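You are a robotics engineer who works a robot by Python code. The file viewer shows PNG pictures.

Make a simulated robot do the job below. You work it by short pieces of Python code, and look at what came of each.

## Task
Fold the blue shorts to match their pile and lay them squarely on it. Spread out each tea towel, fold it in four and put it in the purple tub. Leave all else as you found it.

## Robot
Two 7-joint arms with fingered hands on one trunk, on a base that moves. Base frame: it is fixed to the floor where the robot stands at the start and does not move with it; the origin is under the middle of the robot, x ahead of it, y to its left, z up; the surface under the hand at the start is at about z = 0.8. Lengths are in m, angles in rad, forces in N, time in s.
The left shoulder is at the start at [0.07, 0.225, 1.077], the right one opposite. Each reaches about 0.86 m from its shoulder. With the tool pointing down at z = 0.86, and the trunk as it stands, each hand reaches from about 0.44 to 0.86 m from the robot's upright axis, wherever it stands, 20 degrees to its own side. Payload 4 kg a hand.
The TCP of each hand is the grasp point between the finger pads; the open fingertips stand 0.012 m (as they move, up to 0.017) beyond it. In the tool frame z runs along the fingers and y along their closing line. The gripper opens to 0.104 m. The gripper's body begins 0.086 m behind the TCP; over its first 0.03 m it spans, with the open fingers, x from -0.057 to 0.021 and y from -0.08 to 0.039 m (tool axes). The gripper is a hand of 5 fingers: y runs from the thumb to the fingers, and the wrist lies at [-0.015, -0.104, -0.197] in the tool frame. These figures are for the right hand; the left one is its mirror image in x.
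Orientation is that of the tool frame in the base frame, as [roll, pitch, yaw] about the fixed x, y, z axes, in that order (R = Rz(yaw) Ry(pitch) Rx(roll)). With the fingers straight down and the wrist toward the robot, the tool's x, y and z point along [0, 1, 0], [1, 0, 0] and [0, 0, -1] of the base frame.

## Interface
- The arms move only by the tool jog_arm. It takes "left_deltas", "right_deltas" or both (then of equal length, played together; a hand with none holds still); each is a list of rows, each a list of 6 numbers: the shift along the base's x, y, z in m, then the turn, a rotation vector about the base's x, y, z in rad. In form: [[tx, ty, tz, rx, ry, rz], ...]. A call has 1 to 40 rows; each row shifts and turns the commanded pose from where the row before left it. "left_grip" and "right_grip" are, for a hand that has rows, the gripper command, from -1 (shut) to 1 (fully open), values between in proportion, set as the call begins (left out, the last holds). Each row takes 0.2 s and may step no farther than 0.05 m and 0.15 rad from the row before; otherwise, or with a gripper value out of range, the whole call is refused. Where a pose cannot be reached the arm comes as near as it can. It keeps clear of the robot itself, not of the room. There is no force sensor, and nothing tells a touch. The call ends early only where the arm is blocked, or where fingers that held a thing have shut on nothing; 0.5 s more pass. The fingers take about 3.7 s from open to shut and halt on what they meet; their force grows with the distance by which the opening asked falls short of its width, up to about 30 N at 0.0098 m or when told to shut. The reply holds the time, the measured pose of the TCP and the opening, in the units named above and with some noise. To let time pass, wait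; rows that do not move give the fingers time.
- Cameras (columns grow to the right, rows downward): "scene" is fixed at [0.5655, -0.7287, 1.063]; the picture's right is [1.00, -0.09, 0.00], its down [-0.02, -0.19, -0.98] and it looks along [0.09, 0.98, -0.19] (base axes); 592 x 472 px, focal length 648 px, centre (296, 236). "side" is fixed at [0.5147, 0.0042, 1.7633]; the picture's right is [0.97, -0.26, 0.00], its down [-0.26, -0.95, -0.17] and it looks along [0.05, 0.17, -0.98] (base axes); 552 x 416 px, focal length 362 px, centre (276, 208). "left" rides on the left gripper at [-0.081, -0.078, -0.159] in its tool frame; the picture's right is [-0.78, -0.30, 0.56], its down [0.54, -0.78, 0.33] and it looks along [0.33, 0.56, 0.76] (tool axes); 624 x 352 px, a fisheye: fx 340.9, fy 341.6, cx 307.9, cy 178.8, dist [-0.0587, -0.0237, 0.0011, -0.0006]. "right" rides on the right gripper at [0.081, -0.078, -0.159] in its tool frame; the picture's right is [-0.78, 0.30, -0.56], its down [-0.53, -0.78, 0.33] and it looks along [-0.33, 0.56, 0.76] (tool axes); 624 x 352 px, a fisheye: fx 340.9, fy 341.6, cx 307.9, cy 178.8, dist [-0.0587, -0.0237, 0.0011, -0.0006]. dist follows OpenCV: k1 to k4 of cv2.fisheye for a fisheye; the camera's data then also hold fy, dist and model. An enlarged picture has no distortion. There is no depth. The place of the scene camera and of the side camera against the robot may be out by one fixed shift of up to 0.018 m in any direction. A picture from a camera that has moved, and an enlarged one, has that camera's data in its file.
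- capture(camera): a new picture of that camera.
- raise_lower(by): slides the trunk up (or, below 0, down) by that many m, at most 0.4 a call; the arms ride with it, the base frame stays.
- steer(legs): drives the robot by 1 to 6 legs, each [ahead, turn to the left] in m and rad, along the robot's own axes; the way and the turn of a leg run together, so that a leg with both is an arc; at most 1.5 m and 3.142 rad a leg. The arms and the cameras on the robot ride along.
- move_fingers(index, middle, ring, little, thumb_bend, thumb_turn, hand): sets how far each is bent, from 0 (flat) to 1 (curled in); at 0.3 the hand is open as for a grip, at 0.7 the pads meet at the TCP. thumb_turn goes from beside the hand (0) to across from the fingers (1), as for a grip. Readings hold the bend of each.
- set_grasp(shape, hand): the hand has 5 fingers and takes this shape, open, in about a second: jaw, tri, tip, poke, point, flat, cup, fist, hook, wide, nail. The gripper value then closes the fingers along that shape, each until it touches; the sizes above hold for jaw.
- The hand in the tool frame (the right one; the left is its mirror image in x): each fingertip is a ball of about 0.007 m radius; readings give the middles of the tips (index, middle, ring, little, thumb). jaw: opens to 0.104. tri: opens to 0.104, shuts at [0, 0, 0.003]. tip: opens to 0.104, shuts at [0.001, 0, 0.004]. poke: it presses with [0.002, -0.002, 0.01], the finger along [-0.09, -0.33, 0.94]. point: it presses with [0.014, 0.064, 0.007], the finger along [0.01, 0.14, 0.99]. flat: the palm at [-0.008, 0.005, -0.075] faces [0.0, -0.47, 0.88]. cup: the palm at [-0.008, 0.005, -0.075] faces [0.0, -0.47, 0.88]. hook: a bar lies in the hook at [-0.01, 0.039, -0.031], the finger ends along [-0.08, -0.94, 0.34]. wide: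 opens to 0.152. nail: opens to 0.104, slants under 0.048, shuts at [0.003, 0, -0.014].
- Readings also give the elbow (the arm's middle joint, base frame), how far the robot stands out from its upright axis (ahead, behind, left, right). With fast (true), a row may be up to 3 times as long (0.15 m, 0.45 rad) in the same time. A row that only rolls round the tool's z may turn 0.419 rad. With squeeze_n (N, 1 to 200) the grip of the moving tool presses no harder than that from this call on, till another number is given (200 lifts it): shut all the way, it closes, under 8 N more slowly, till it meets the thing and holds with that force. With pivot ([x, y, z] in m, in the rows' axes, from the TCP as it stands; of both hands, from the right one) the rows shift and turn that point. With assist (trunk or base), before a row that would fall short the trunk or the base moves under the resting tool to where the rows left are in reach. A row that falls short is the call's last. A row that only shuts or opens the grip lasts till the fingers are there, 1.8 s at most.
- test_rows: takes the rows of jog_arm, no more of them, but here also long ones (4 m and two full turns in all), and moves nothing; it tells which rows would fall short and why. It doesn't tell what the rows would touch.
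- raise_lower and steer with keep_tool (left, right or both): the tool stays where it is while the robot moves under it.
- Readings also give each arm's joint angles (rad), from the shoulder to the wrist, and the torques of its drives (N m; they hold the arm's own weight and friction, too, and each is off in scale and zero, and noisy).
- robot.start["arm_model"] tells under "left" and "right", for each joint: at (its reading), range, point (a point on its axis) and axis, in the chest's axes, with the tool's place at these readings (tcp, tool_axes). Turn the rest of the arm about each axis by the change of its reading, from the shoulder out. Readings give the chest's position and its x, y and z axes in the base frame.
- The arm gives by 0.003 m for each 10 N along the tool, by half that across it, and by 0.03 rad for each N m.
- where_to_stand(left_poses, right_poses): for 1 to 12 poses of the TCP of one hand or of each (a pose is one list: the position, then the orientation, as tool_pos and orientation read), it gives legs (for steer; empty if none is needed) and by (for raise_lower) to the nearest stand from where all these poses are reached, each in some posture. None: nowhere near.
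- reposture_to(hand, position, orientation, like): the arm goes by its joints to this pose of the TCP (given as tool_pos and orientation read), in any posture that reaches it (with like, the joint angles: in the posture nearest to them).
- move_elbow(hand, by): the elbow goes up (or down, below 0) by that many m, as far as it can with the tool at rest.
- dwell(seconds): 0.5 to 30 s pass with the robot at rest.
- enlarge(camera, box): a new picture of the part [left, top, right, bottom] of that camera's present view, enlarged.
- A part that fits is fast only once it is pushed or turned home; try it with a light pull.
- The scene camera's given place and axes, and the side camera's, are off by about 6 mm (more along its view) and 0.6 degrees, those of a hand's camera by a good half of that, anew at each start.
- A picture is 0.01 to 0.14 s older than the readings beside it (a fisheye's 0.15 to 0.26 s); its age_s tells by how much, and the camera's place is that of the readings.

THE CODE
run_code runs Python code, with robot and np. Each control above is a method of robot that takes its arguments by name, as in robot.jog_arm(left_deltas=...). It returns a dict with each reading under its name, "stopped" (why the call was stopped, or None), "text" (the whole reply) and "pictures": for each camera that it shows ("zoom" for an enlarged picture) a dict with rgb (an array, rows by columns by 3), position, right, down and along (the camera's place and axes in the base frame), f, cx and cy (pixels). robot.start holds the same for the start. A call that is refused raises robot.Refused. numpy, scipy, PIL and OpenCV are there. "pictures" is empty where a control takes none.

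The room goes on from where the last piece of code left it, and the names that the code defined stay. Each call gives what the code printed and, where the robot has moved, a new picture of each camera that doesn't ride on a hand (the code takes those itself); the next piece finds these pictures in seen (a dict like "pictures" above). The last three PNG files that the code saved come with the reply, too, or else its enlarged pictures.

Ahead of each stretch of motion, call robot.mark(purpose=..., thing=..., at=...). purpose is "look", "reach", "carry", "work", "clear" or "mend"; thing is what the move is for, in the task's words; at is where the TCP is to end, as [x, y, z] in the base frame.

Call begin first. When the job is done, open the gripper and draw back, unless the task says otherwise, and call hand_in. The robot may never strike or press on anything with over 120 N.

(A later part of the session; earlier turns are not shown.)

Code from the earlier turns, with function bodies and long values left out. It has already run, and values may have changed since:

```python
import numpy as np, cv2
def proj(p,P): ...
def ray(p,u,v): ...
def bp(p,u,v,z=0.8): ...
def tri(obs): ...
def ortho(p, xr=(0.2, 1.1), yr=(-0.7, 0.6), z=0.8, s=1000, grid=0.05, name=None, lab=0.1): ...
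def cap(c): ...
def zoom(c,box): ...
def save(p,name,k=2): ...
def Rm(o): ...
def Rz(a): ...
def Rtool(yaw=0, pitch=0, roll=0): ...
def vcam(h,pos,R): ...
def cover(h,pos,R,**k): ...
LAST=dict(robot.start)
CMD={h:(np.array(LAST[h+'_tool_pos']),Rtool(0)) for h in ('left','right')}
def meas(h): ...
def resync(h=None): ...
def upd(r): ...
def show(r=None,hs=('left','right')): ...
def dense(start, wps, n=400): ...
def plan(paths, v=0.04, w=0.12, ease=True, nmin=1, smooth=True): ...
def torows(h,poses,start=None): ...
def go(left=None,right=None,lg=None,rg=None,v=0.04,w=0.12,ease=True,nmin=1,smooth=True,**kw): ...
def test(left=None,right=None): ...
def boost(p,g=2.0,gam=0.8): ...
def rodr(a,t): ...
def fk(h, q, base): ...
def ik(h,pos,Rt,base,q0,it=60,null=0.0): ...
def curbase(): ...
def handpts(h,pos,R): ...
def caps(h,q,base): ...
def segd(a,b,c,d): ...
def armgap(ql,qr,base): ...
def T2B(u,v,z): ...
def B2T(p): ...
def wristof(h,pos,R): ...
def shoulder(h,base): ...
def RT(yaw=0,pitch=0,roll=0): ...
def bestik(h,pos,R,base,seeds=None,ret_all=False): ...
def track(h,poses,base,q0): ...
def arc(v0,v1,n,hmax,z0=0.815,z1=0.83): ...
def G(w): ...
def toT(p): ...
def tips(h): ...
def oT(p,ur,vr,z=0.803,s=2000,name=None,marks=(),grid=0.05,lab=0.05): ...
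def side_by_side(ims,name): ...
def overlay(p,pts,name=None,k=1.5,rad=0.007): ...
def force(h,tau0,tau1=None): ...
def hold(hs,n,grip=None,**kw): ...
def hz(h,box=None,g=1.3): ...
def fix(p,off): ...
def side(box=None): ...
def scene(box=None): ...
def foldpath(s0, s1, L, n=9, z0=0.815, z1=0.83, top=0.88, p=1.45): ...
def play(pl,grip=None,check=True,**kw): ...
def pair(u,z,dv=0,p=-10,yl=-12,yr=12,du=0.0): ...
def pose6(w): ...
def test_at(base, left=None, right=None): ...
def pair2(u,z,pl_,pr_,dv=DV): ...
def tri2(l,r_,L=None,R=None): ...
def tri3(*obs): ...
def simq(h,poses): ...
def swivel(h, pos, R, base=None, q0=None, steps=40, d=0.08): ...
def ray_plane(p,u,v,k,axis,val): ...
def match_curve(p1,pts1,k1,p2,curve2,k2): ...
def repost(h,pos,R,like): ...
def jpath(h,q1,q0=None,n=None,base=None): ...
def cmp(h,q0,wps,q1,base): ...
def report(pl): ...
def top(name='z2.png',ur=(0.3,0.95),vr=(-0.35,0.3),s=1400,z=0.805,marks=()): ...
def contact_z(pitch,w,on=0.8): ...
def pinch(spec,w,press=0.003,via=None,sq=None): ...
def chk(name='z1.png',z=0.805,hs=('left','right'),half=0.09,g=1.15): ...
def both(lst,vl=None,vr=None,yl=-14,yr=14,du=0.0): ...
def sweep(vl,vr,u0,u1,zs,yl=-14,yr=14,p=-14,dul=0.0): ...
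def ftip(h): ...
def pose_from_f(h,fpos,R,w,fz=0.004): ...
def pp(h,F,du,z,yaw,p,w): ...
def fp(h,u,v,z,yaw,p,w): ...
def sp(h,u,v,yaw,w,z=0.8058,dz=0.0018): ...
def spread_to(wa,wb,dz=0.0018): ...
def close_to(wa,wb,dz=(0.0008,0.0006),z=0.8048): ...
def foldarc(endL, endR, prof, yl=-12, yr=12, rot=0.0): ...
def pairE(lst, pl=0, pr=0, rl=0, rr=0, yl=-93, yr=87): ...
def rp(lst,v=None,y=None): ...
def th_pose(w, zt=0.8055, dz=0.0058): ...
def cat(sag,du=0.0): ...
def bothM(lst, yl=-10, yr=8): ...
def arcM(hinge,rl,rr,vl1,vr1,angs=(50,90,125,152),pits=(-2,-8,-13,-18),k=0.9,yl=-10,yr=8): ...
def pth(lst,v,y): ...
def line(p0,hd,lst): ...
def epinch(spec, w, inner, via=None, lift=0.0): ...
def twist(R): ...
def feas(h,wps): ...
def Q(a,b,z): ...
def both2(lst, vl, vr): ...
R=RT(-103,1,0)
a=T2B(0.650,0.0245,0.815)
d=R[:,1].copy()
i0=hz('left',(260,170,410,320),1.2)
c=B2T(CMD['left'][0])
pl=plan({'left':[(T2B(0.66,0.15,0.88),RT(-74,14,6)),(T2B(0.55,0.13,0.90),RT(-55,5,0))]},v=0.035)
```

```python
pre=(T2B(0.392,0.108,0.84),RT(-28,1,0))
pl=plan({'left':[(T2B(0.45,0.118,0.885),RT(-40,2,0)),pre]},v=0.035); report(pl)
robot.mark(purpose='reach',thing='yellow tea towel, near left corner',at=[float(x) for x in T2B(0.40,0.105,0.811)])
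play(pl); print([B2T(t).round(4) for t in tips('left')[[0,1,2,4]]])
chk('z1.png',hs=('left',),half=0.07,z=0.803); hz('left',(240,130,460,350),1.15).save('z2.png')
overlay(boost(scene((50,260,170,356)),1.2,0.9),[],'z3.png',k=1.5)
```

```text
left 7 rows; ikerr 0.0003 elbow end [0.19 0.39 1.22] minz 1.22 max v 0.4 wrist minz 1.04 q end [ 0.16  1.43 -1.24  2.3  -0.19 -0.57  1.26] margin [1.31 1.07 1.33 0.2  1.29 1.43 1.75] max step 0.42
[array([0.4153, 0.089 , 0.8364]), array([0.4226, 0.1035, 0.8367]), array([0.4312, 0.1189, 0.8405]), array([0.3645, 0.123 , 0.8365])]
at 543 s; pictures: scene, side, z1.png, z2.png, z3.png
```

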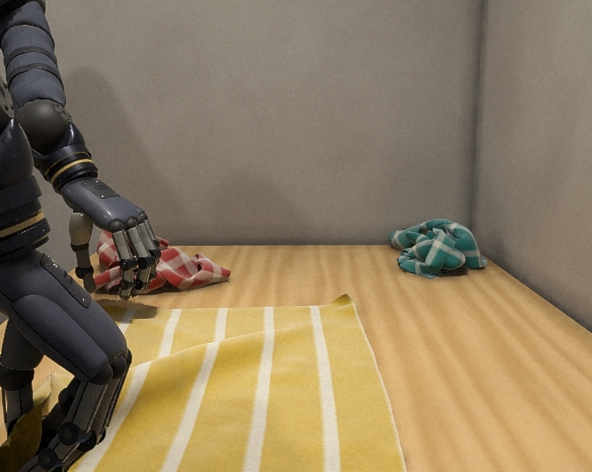

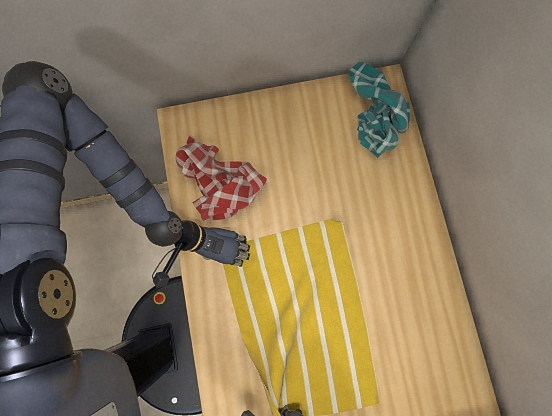

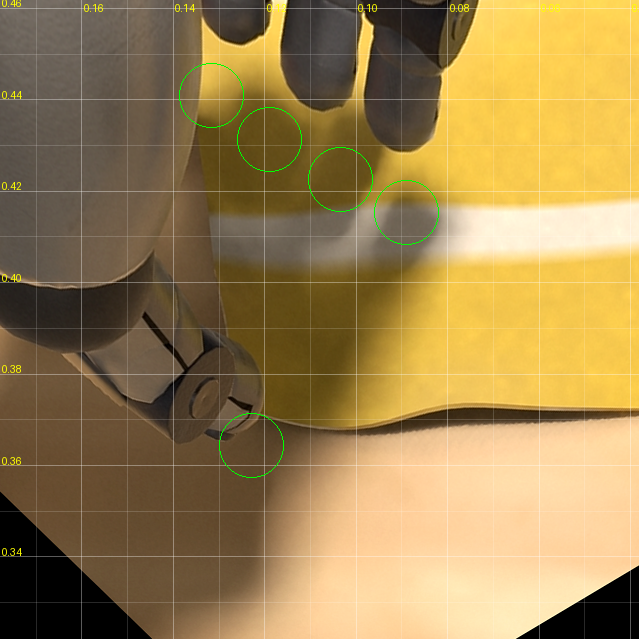

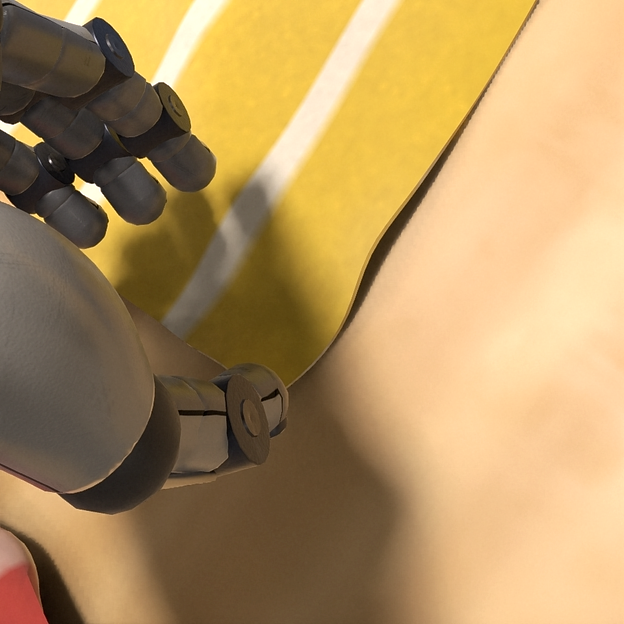

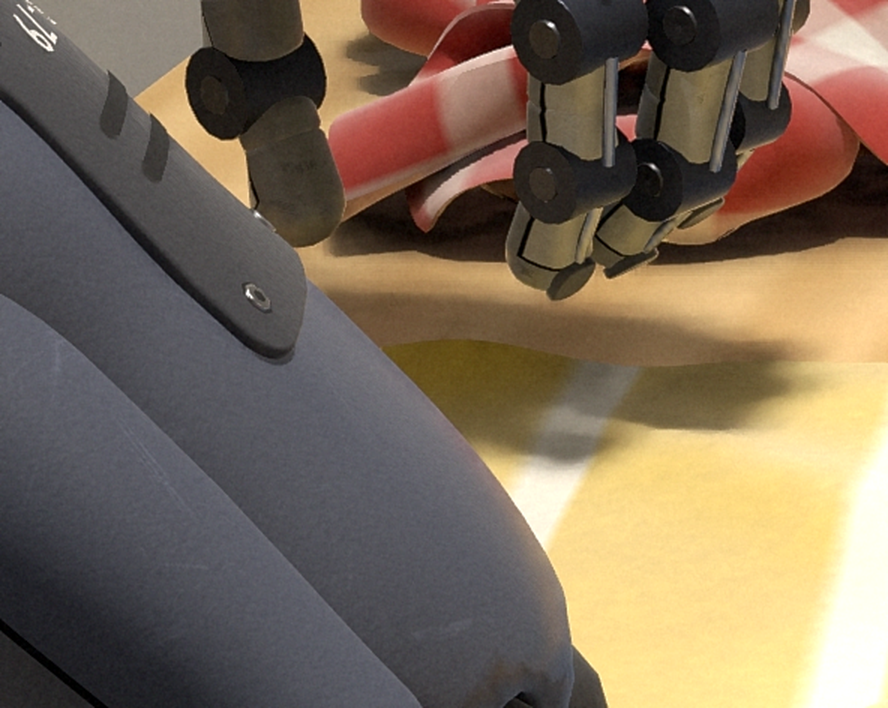

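```python
R=RT(-17,1.3,0); a=T2B(0.4125,0.079,0)-R@np.array([0.0026,0.0295,0]); a[2]=0.8105; b=T2B(0.4125,0.079,0)-R@np.array([0.0026,0.009,0]); b[2]=0.8105
go(left=[(a+[0,0,0.014],R),(a,R)],v=0.015); print('give',meas('left')[0][2]-0.8105,[B2T(t).round(4) for t in tips('left')[[0,1,4]]])
hz('left',(250,150,430,330),1.15).save('z1.png')
```

```text
give 0.0020999999999999908 [array([0.4099, 0.0701, 0.8093]), array([0.4143, 0.0858, 0.8095]), array([0.3535, 0.0939, 0.8092])]
at 544 s; pictures: scene, side, z1.png
```

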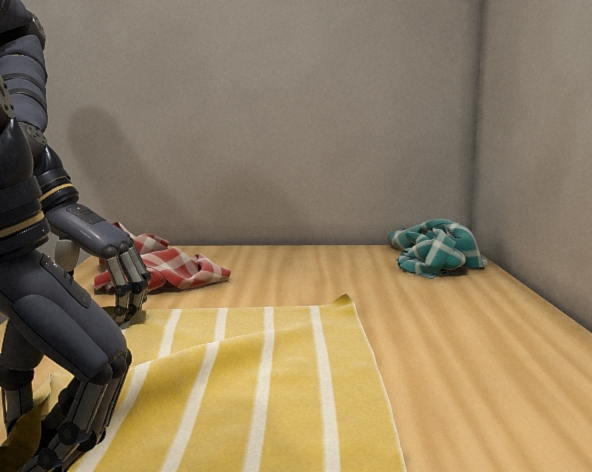

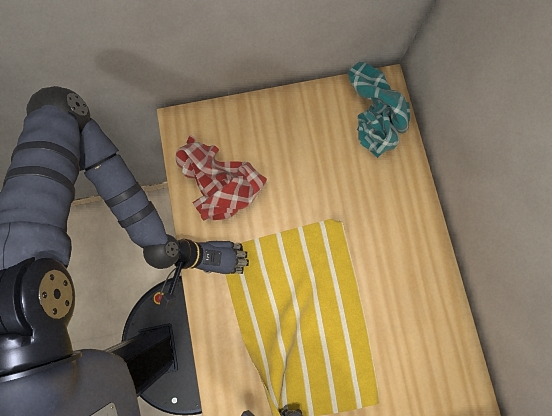

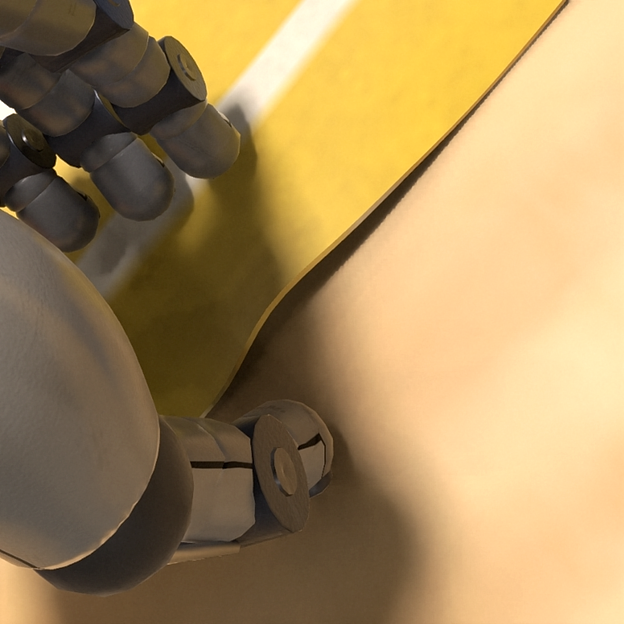

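```python
play(plan({'left':[(b,R)]},nmin=8,ease=False),{'left':-1},check=False); print('give',meas('left')[0][2]-0.8105,LAST['left_fingertips'],LAST['left_gripper_width'])
i0=hz('left',(260,170,410,320),1.2)
side_by_side([i0,overlay(boost(scene((80,270,180,350)),1.3,0.9),[],k=1.2)],'z1.png')
```

```text
give 0.0028000000000000247 [[-0.006, 0.0, 0.0033], [0.0107, 0.0009, 0.005], [0.0272, 0.0016, -0.0004], [0.0433, 0.0027, -0.0122], [-0.0005, -0.0163, 0.0044]] 0.0
at 547 s; pictures: scene, side, z1.png
```

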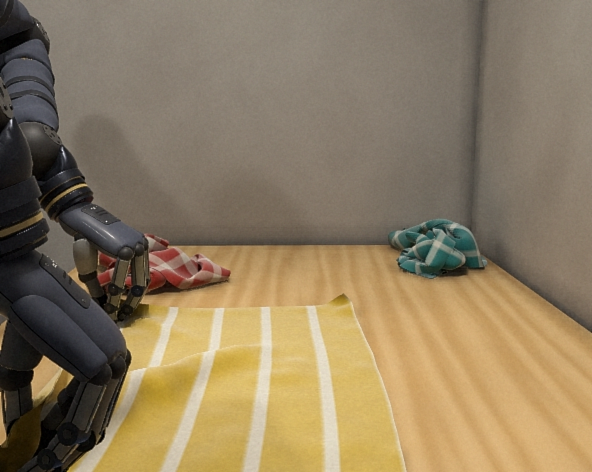

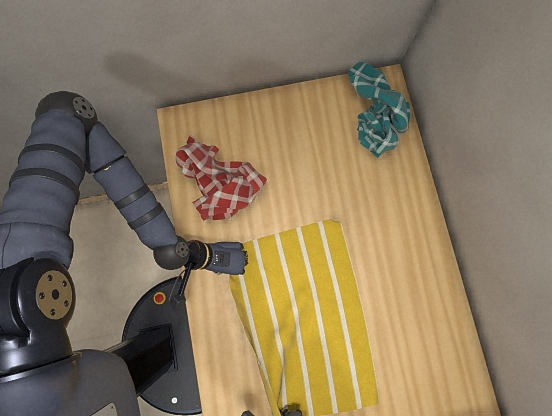

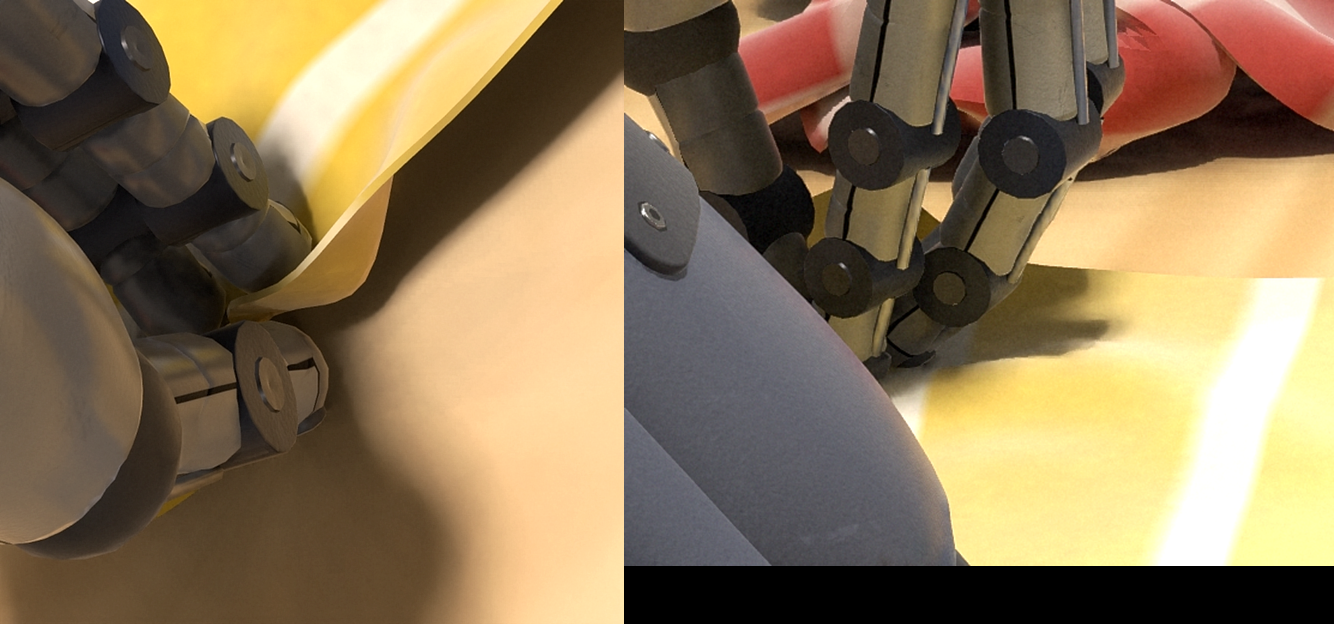

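```python
c=B2T(CMD['left'][0]); print(c)
robot.mark(purpose='work',thing='yellow tea towel, first fold',at=[float(x) for x in T2B(0.665,0.10,0.826)])
go(left=[(T2B(c[0]+0.002,c[1]+0.002,0.822),RT(-17,0,0)),(T2B(c[0]+0.008,c[1]+0.005,0.848),RT(-15,-3,0))],v=0.012); print(LAST['left_fingertips'],LAST['left_gripper_width'])
top('z2.png',ur=(0.33,0.83),vr=(-0.4,0.22),s=1600); side_by_side([hz('left',g=1.15),hz('right',g=1.15)],'z1.png'); print(B2T(meas('left')[0]),B2T(meas('right')[0]))
```

```text
[0.40313531 0.07914428 0.8105    ]
[[-0.0071, 0.0002, 0.0024], [0.0112, 0.0002, 0.0047], [0.0276, 0.0004, -0.0004], [0.0417, 0.0019, -0.0122], [-0.0002, -0.0112, 0.0043]] 0.0
[0.41073    0.08413139 0.8478    ] [ 0.44061625 -0.28984163  0.8375    ]
at 549 s; pictures: scene, side, z2.png, z1.png
```

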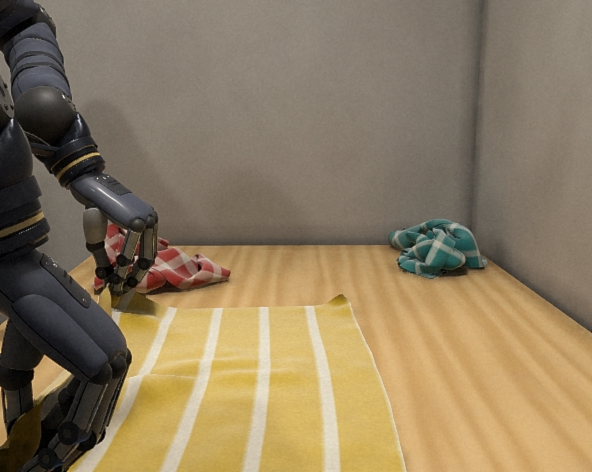

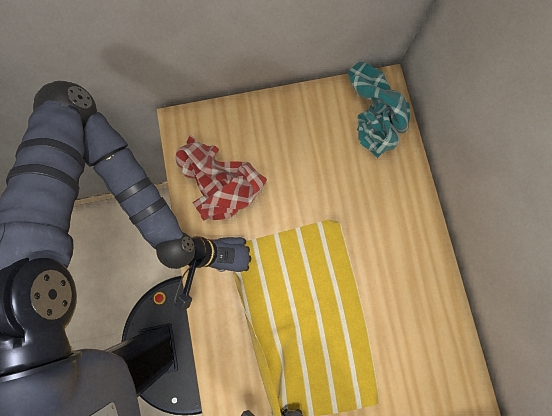

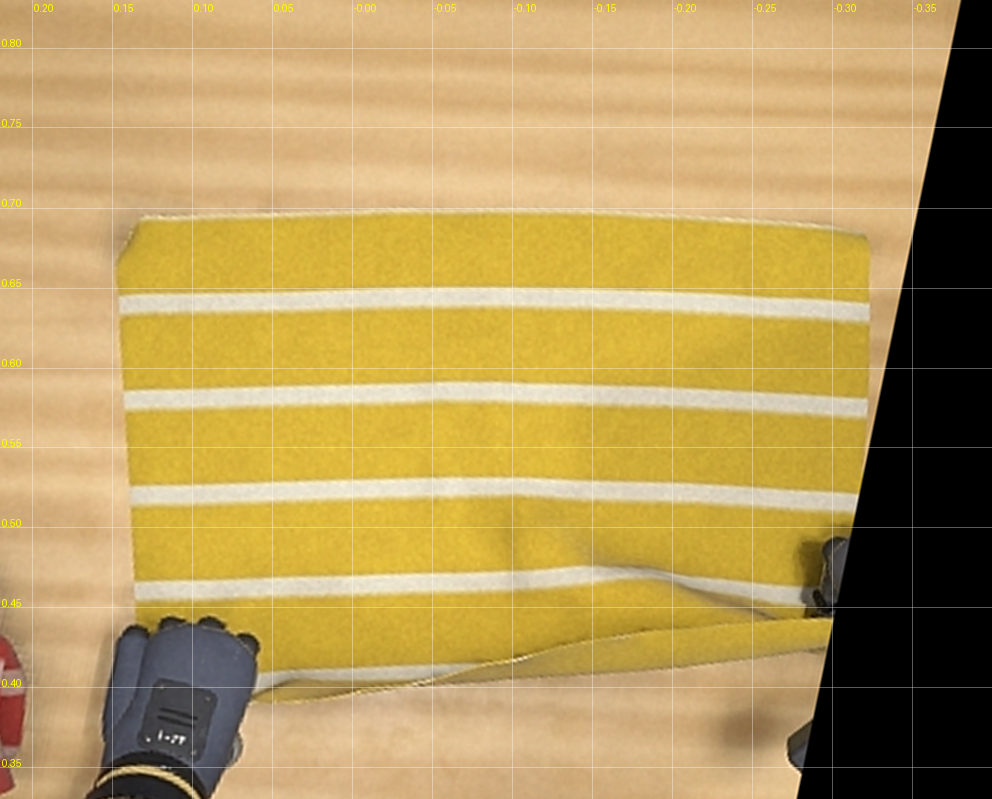

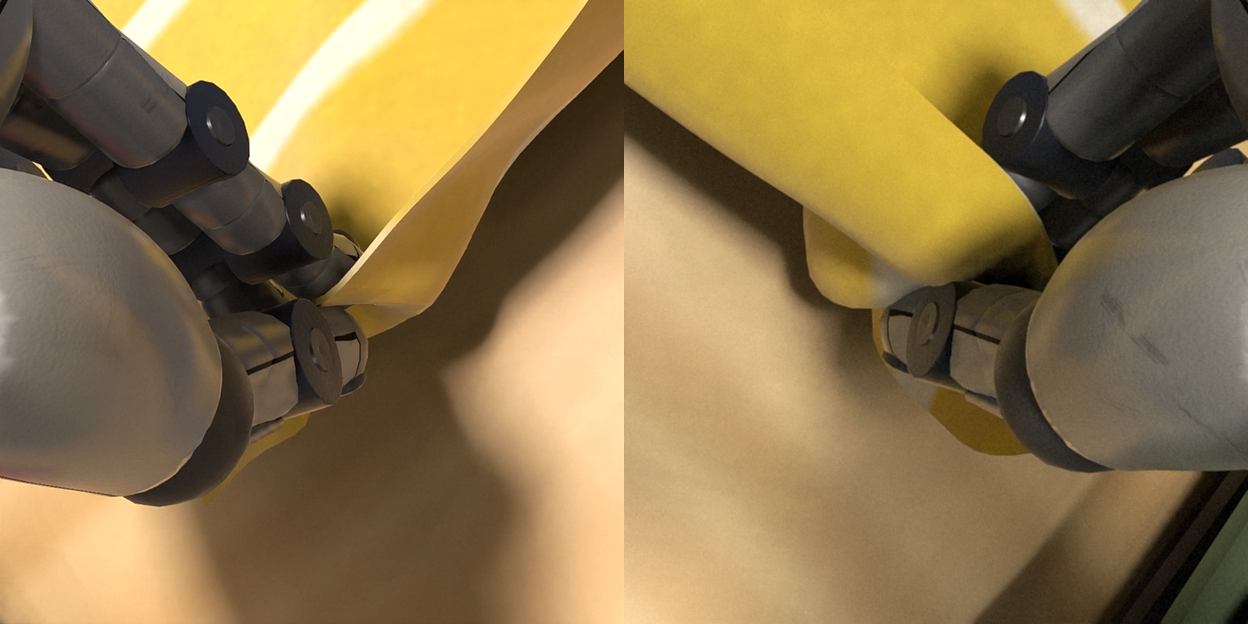

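```python
P=arcM({'left':0.5275,'right':0.516},0.152,0.121,0.102,-0.300,pits=(-8,-12,-17,-21),k=0.78,yl=-10,yr=8)
P['right'][0]=(T2B(0.45,-0.293,0.885),RT(12,-18))
pl=plan(P,v=0.024); report(pl); play(pl); print(LAST['left_fingertips'],LAST['right_fingertips'])
top('z2.png',ur=(0.4,0.8),vr=(-0.4,0.22),s=1800); chk('z1.png',half=0.09,z=0.803)
```

```text
left 15 rows; ikerr 0.0003 elbow end [0.38 0.28 1.13] minz 1.13 max v 0.39 wrist minz 1.06 q end [ 0.86  0.75 -1.09  1.46  0.96 -1.23  0.46] margin [1.41 1.15 1.36 0.06 1.91 0.75 1.77] max step 0.16
right 15 rows; ikerr 0.0003 elbow end [ 0.45 -0.55  1.21] minz 1.19 max v -0.55 wrist minz 1.07 q end [ 1.33  0.61 -1.89  1.6   1.07 -0.98  1.06] margin [1.6  1.01 0.56 0.24 1.79 0.78 1.51] max step 0.09
span [0.378 0.403] gap 0.186
[[-0.0071, 0.0002, 0.0024], [0.0112, 0.0002, 0.0047], [0.0276, 0.0004, -0.0004], [0.0417, 0.0019, -0.0122], [-0.0002, -0.0112, 0.0043]] [[0.008, 0.0017, 0.0044], [-0.0112, 0.0023, 0.0057], [-0.0285, 0.0, -0.0003], [-0.0431, 0.0013, -0.013], [-0.0011, -0.0072, 0.0031]]
at 553 s; pictures: scene, side, z2.png, z1.png
```

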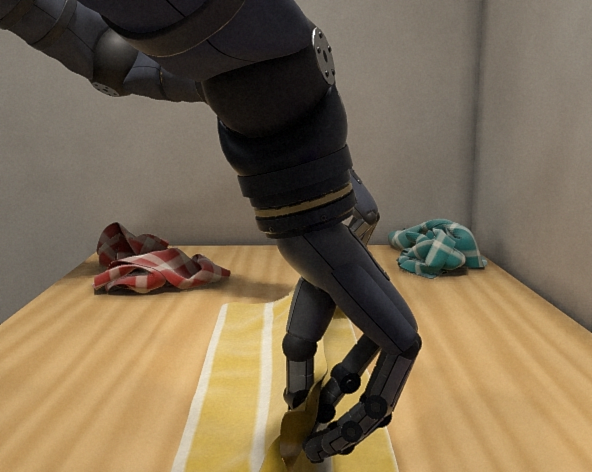

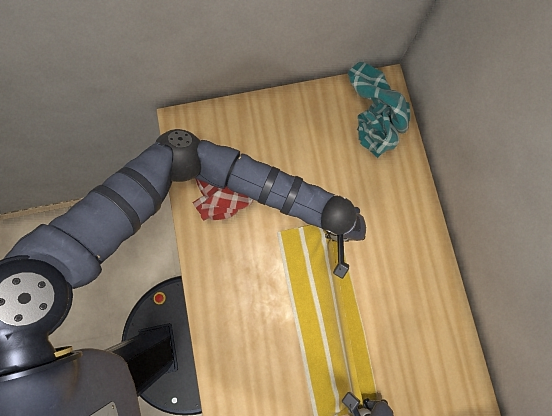

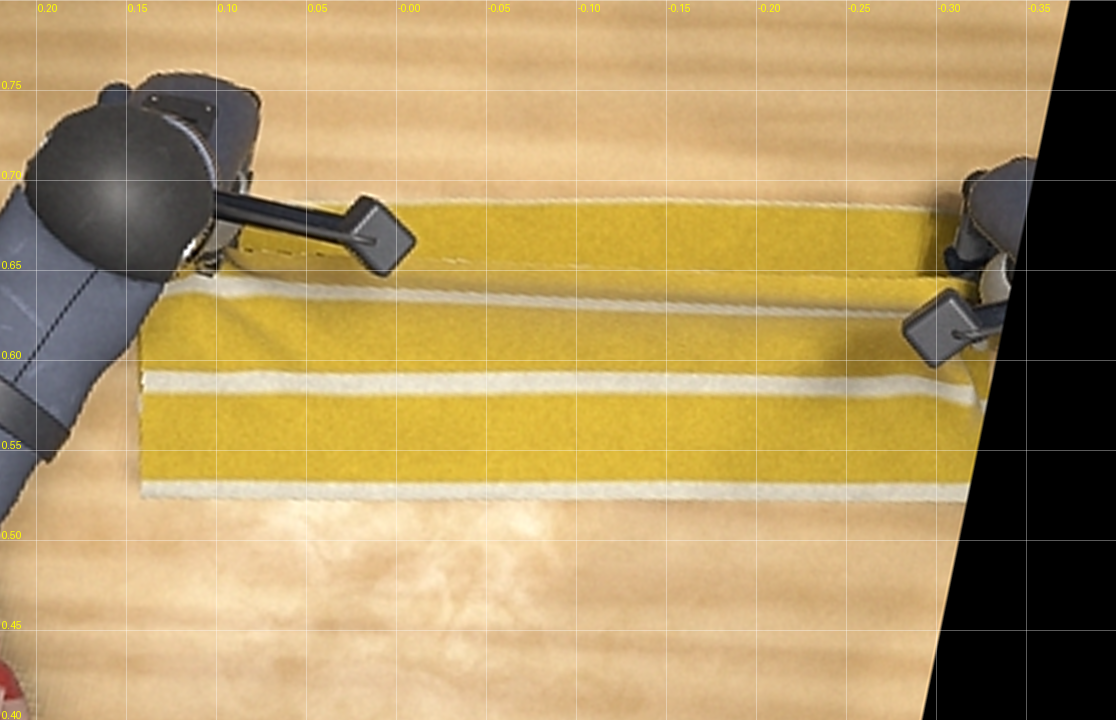

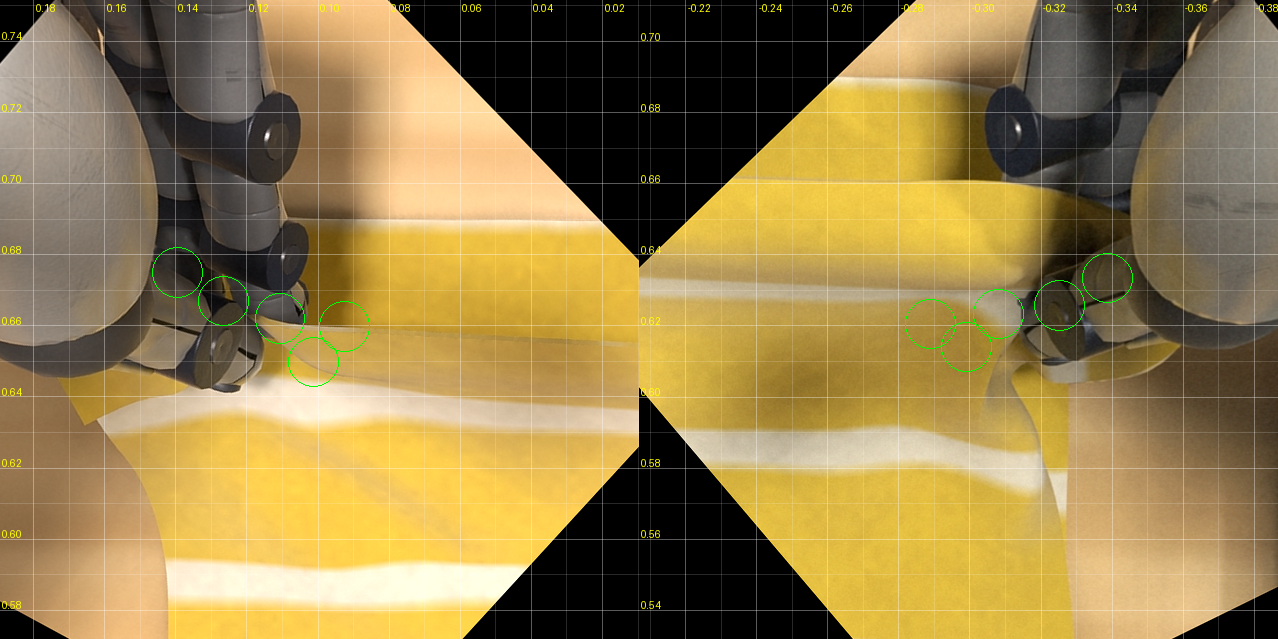

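```python
go(left=[(T2B(0.669,0.103,0.826),RT(-10,-32))],right=[(T2B(0.637,-0.303,0.825),RT(8,-28))],v=0.014,w=0.07)
robot.mark(purpose='clear',thing='yellow tea towel',at=[float(x) for x in T2B(0.70,0.10,0.89)])
go(left=[(T2B(0.671,0.103,0.836),RT(-10,-32))],right=[(T2B(0.640,-0.303,0.834),RT(8,-28))],lg=G(0.05),rg=G(0.05),nmin=7,ease=False)
go(left=[(T2B(0.695,0.103,0.848),RT(-10,-30)),(T2B(0.705,0.09,0.90),RT(-18,-18))],right=[(T2B(0.668,-0.303,0.846),RT(8,-26)),(T2B(0.675,-0.31,0.90),RT(15,-14))],v=0.025)
top('z2.png',ur=(0.45,0.8),vr=(-0.4,0.22),s=1800); chk('z1.png',half=0.11,z=0.804)
overlay(boost(scene((170,270,440,472)),1.2,0.9),[],'z3.png',k=1.8)
```

```text
at 557 s; pictures: scene, side, z2.png, z1.png, z3.png
```

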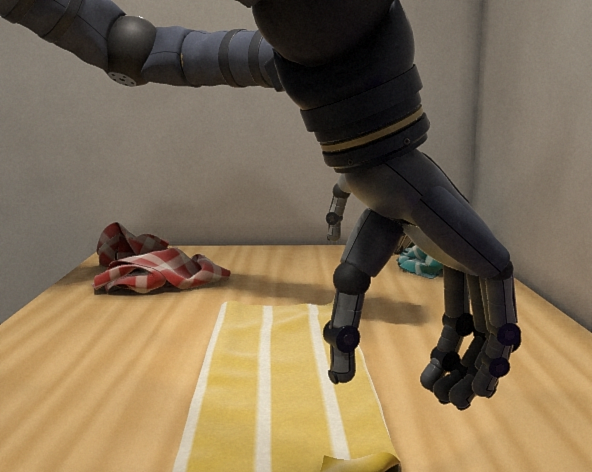

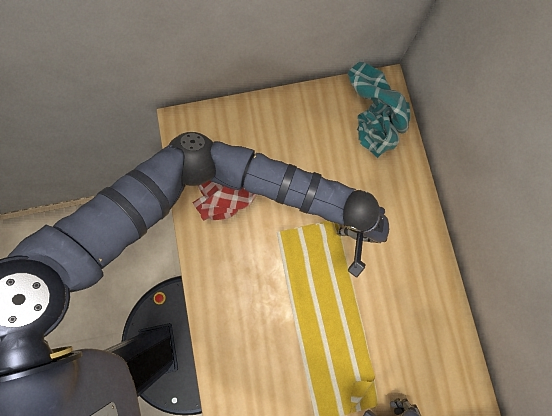

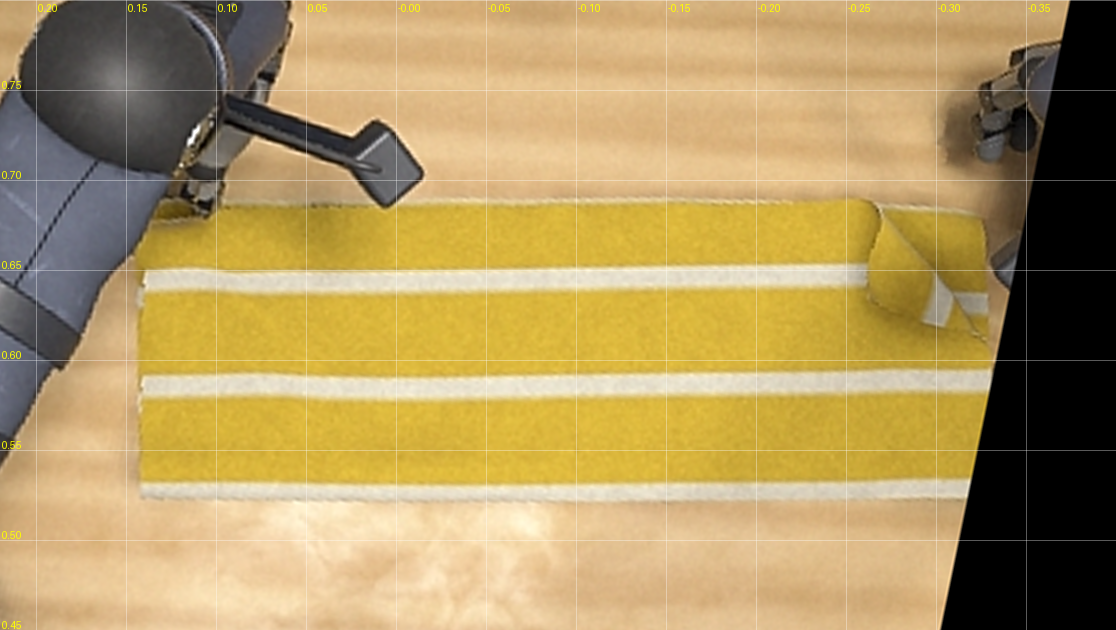

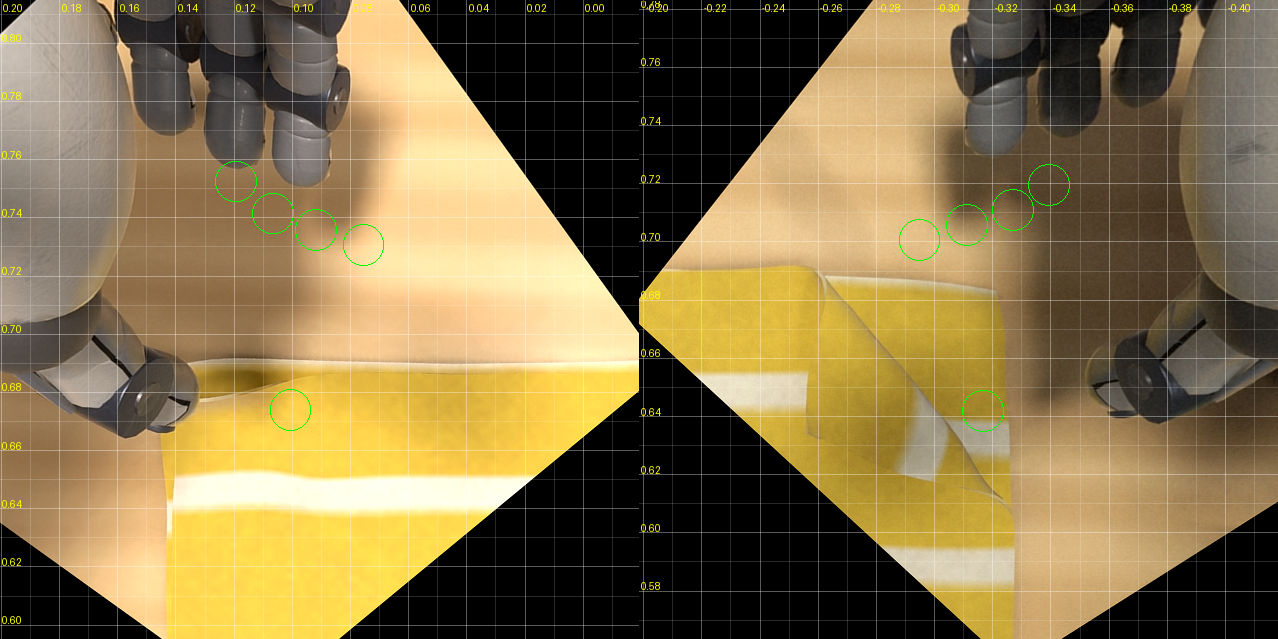

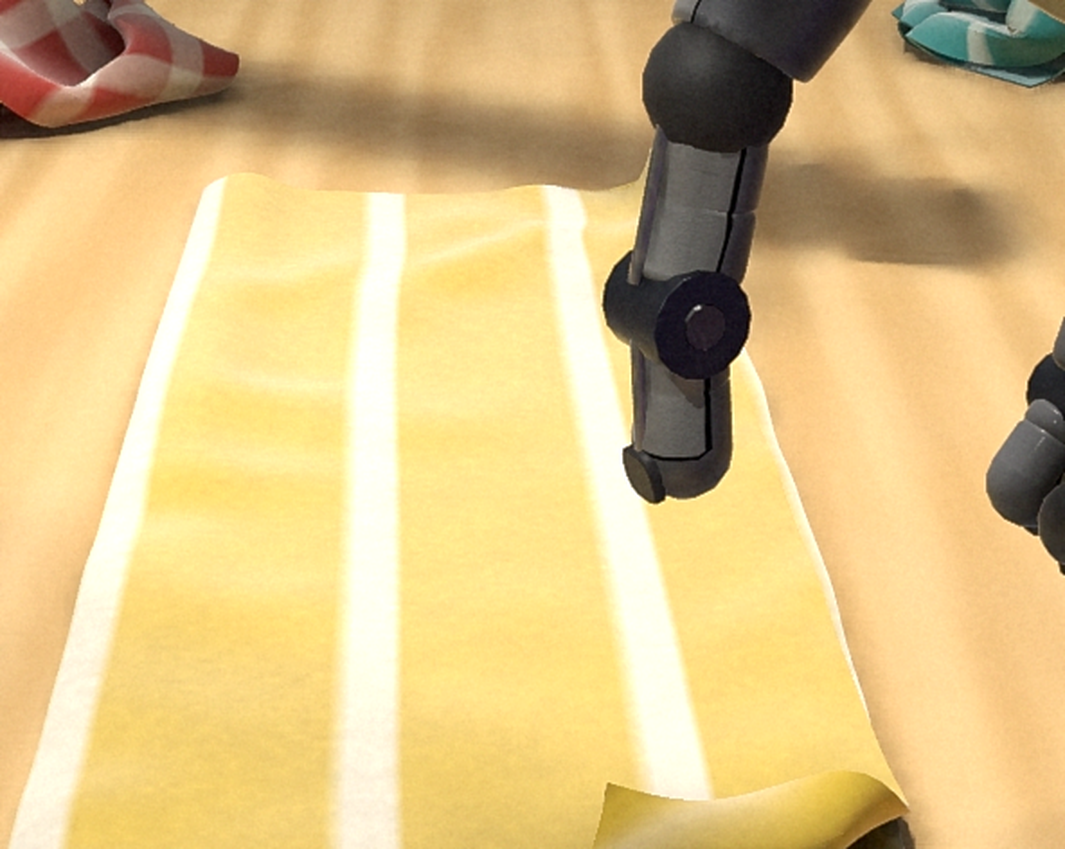

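```python
S1=scene((300,420,420,472)); D1=side((335,365,395,416)); R1=zoom('right',(150,170,330,350))
side_by_side([overlay(boost(S1,1.2,0.9),[],k=1),overlay(boost(D1,1.0,1),[],k=1),overlay(boost(R1,1.2,0.9),[],k=1)],'z1.png'); print(S1['rgb'].shape,D1['rgb'].shape,R1['rgb'].shape)
```

```text
(472, 592, 3) (416, 552, 3) (624, 624, 3)
at 557 s; pictures: z1.png
```

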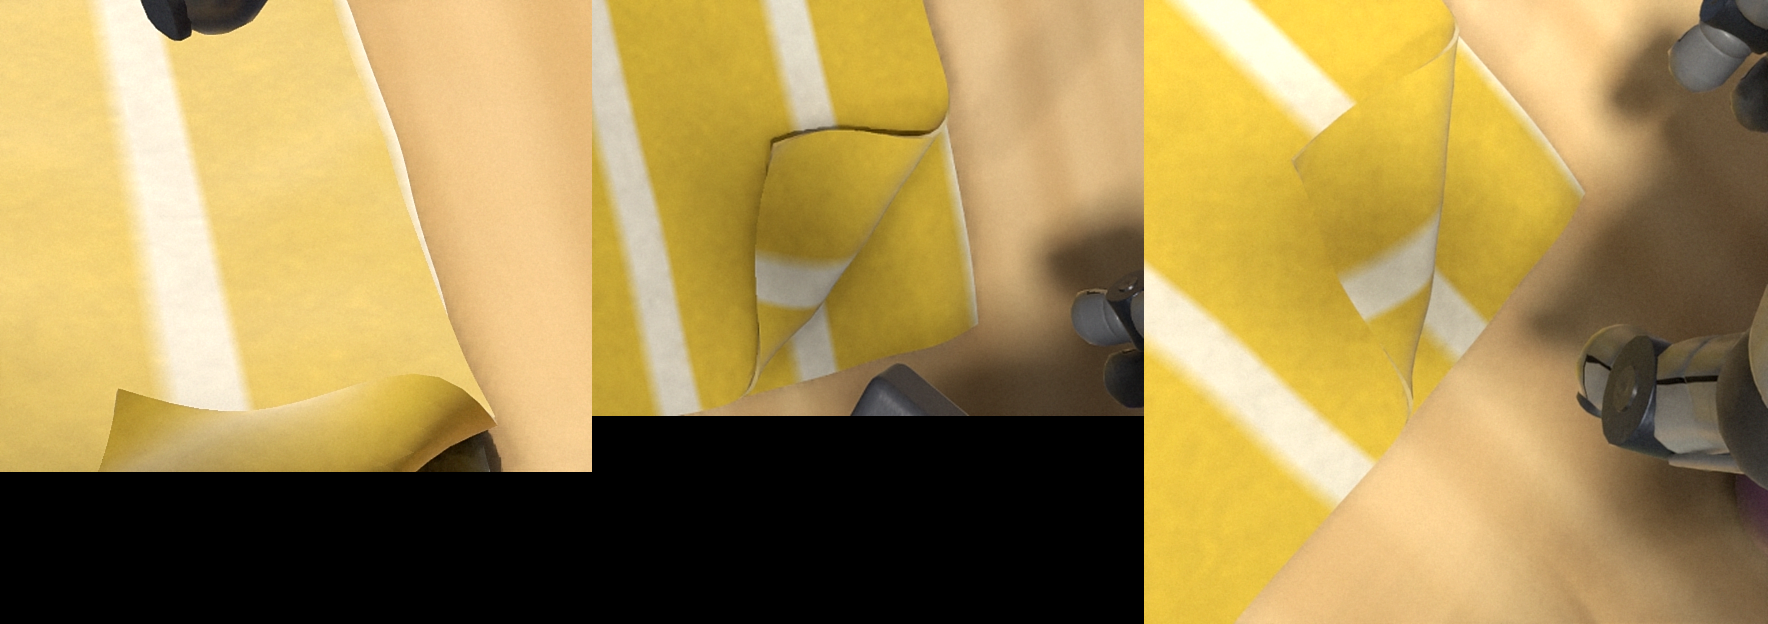

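```python
print('tip',tri3((S1,118,389,1),(D1,773-592,143,1),(R1,1294-1144,162,1)))
print('stripe edge',tri3((D1,757-592,255,1),(R1,1338-1144,280,1)))
print('long edge mid',tri3((S1,240,410,1),(D1,835-592,130,1)))
def tp(h,u,v,z,yaw,p,w,ro=0):
    R=RT(yaw,p,ro); return (T2B(u,v,z)+R@np.array([0,w/2+0.007,-0.003]),R)
```

```text
tip (array([ 0.634, -0.258,  0.813]), array([0.0029, 0.0025, 0.0021]))
stripe edge (array([ 0.619, -0.283,  0.829]), array([0.0012, 0.0012]))
long edge mid (array([ 0.654, -0.261,  0.81 ]), array([0.0016, 0.0016]))
at 557 s; pictures: none, as the robot has not moved
```

```python
w=0.06
sw=[tp('right',0.60,-0.285,0.875,0,14,w),tp('right',0.588,-0.267,0.83,-10,27,w),tp('right',0.60,-0.272,0.8155,-12,29,w),tp('right',0.625,-0.281,0.816,-12,29,w),tp('right',0.65,-0.294,0.828,-10,27,w),tp('right',0.68,-0.311,0.831,-6,24,w),tp('right',0.705,-0.326,0.834,0,20,w),tp('right',0.70,-0.335,0.885,15,12,w)]
pl=plan({'right':sw},v=0.022,w=0.12); report(pl); print([B2T(p).round(3) for p,R in sw])
robot.mark(purpose='mend',thing='yellow tea towel, flipped corner',at=[float(x) for x in sw[-2][0]])
play(pl,{'right':G(w)})
top('z2.png',ur=(0.45,0.8),vr=(-0.4,0.22),s=1800); overlay(boost(scene((170,270,440,472)),1.2,0.9),[],'z3.png',k=1.8)
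```

```text
right 18 rows; ikerr 0.0001 elbow end [ 0.43 -0.58  1.23] minz 1.11 max v -0.53 wrist minz 0.96 q end [ 1.41  0.7  -2.03  1.59  0.32 -0.58  1.52] margin [1.56 0.92 0.54 0.58 1.87 0.49 0.97] max step 0.23
[array([ 0.635, -0.285,  0.887]), array([ 0.619, -0.272,  0.849]), array([ 0.63 , -0.278,  0.836]), array([ 0.655, -0.287,  0.837]), array([ 0.681, -0.299,  0.847]), array([ 0.712, -0.314,  0.849]), array([ 0.739, -0.326,  0.849]), array([ 0.734, -0.326,  0.896])]
at 561 s; pictures: scene, side, z2.png, z3.png
```

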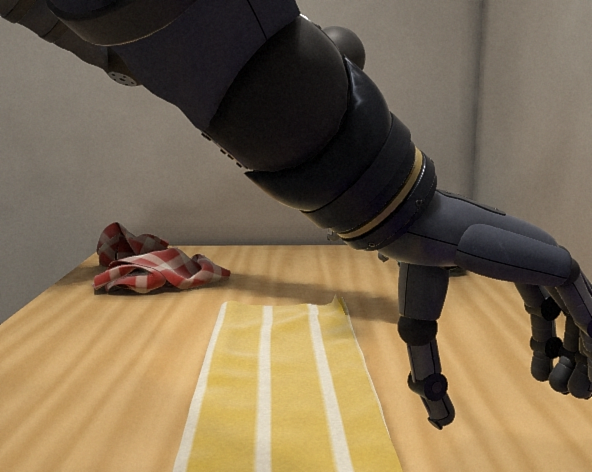

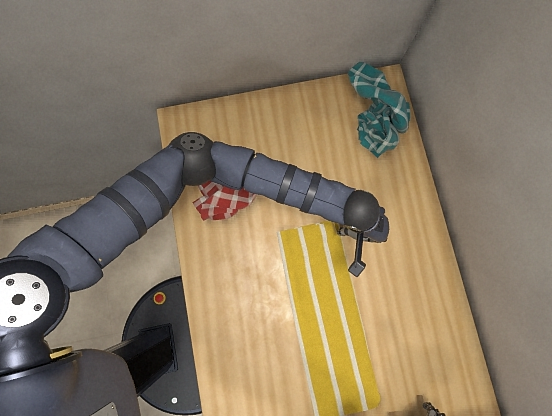

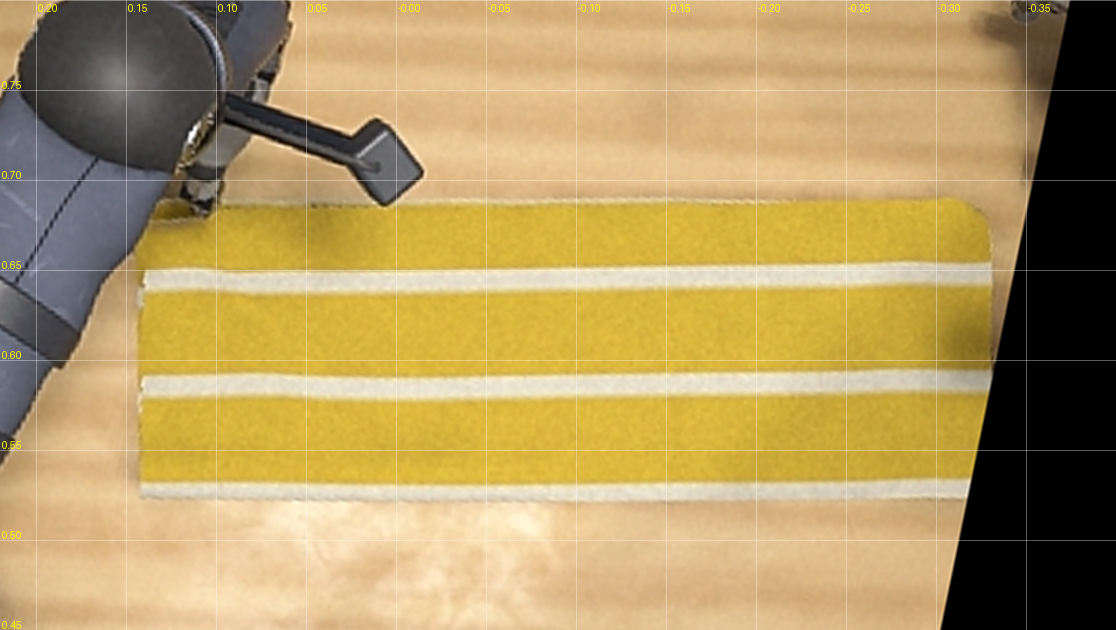

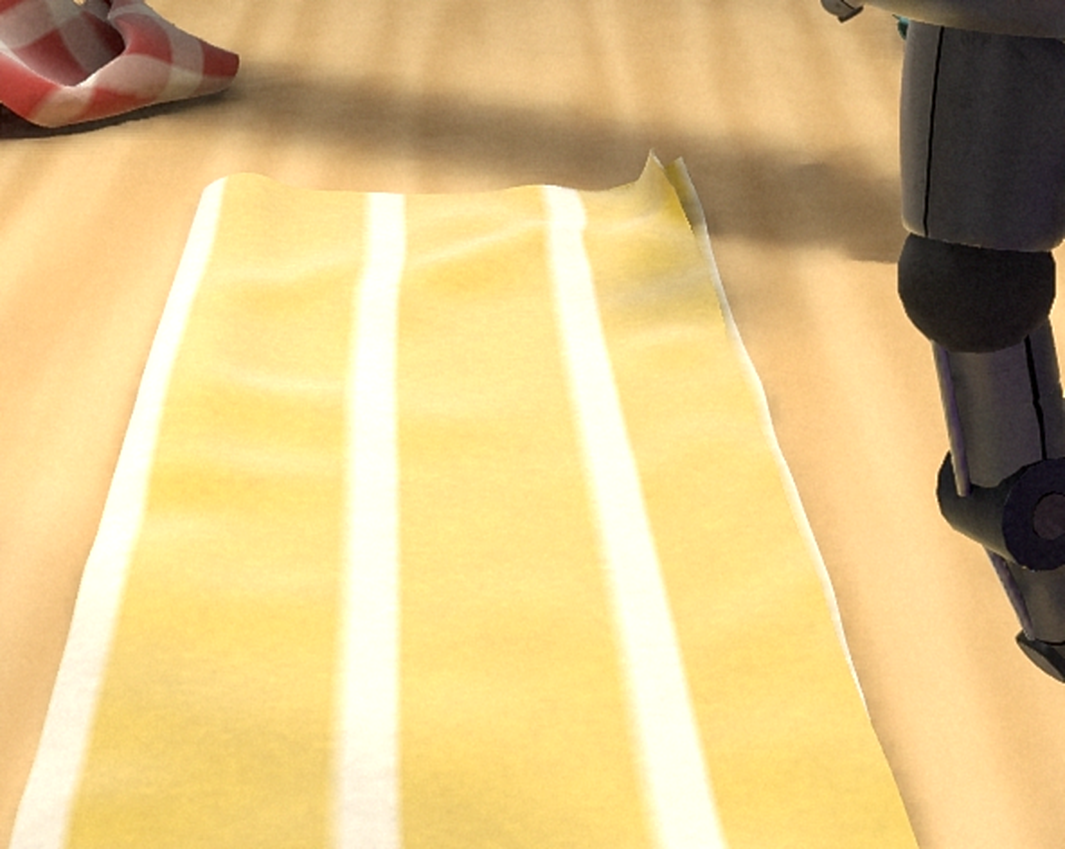

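```python
def tst(pl):
    t=robot.test_rows(**{h+'_deltas':torows(h,pl[h][:40]) for h in pl})['text']; return t[:260]
YL,YR=-83,84
preL=tp('left',0.666,-0.289,0.85,YL,0,0.045); preR=fp('right',0.552,-0.289,0.85,YR,1,0.045); print(B2T(preL[0]),B2T(preR[0]))
app={'left':[(T2B(0.69,-0.04,0.925),RT(-45,-6)),(T2B(0.675,-0.22,0.905),RT(-72,0)),preL],'right':[(T2B(0.64,-0.345,0.925),RT(45,6)),(T2B(0.56,-0.335,0.90),RT(75,2)),preR]}
pl=plan(app,v=0.042,w=0.13); report(pl); print(tst(pl))
for endL,endR in [((-82,22,8),(80,-20,-12)),((-82,25,10),(75,-22,-15)),((-80,25,10),(80,-25,-20))]:
    full={'left':app['left']+[(T2B(0.666,-0.297,0.812),RT(YL,0)),(T2B(0.666,-0.1,0.96),RT(-82,10,4)),(T2B(0.666,0.115,0.83),RT(*endL))],'right':app['right']+[(T2B(0.548,-0.297,0.812),RT(YR,0)),(T2B(0.548,-0.1,0.96),RT(82,-10,-5)),(T2B(0.548,0.115,0.83),RT(*endR))]}
    q=plan(full,v=0.05,w=0.15); report(q); print(tst(q))
```

```text
[ 0.66959515 -0.31828011  0.853     ] [ 0.54632383 -0.31813158  0.85348454]
left 13 rows; ikerr 0.0001 elbow end [ 0.45 -0.    1.12] minz 1.11 max v 0.27 wrist minz 1.05 q end [ 0.99 -0.17 -1.2   0.68  1.33 -0.91 -0.84] margin [1.97 0.23 1.36 0.65 1.53 0.8  2.16] max step 0.21
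right 13 rows; ikerr 0.0003 elbow end [ 0.39 -0.62  1.23] minz 1.23 max v -0.59 wrist minz 1.05 q end [ 1.38  0.88 -2.08  1.73  2.03 -0.45 -1.07] margin [1.12 1.14 0.   0.66 0.84 1.48 1.54] max step 0.83
span [0.123 0.406] gap 0.023
every row is in reach
left fingertips at the last pose, as now bent (base frame): [[0.645, -0.391, 0.848], [0.662, -0.39, 0.848], [0.678, -0.389, 0.852], [0.694, -0.391, 0.864], [0.647, -0.326, 0.849]]
right fingertips at the last pose, as now bent (base frame
left 22 rows; ikerr 0.0003 elbow end [0.34 0.27 1.08] minz 1.08 max v 0.29 wrist minz 0.97 q end [ 0.6   0.7  -0.71  0.94  2.06 -1.17 -1.85] margin [1.75 0.24 1.36 0.58 0.8  0.81 1.15] max step 0.31
right 22 rows; ikerr 0.0623 elbow end [ 0.43 -0.23  1.13] minz 1.13 max v -0.23 wrist minz 1.01 q end [ 1.05 -0.4  -1.75  0.8   1.   -1.01 -0.04] margin [1.01 0.   0.   0.66 0.85 0.98 1.56] max step 0.99
span [0.116 0.404] gap 0.01
right hand would fall short: row 21, 22 (row 21: the arm would meet the robot's body; short by 0.037 m and 0.017 rad; no clear posture reaches the last pose from here; it does with the tool turned by [0.506, -0.087, 0.105] rad about the base axes; with assist 
left 22 rows; ikerr 0.0003 elbow end [0.33 0.27 1.07] minz 1.07 max v 0.29 wrist minz 0.96 q end [ 0.57  0.7  -0.67  0.93  2.1  -1.17 -1.92] margin [1.72 0.24 1.36 0.58 0.76 0.81 1.08] max step 0.31
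right 22 rows; ikerr 0.076 elbow end [ 0.4  -0.23  1.09] minz 1.09 max v -0.23 wrist minz 1.01 q end [ 0.85 -0.4  -1.38  0.82  0.53 -1.21 -0.07] margin [1.01 0.   0.   0.66 0.85 0.78 1.56] max step 0.99
span [0.116 0.404] gap 0.007
right hand would fall short: row 21, 22 (row 21: the arm would meet the robot's body; short by 0.05 m and 0.035 rad; no clear posture reaches the last pose from here; it does with the tool turned by [0.489, -0.105, 0.122] rad about the base axes; with assist t
left 22 rows; ikerr 0.0003 elbow end [0.32 0.28 1.07] minz 1.07 max v 0.29 wrist minz 0.96 q end [ 0.54  0.71 -0.66  0.97  2.11 -1.12 -1.89] margin [1.7  0.24 1.36 0.58 0.76 0.81 1.11] max step 0.31
right 22 rows; ikerr 0.0778 elbow end [ 0.4  -0.23  1.1 ] minz 1.1 max v -0.23 wrist minz 1.01 q end [ 0.88 -0.4  -1.53  0.85  0.61 -1.21 -0.14] margin [1.01 0.   0.   0.66 0.85 0.78 1.56] max step 0.99
span [0.116 0.404] gap 0.006
right hand would fall short: row 20, 21, 22 (row 20: the arm would meet the robot's body; short by 0.003 m and 0.0 rad; no clear posture reaches the last pose from here; it does with the tool turned by [0.489, -0.035, 0.157] rad about the base axes; with assis
at 561 s; pictures: scene, side
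```

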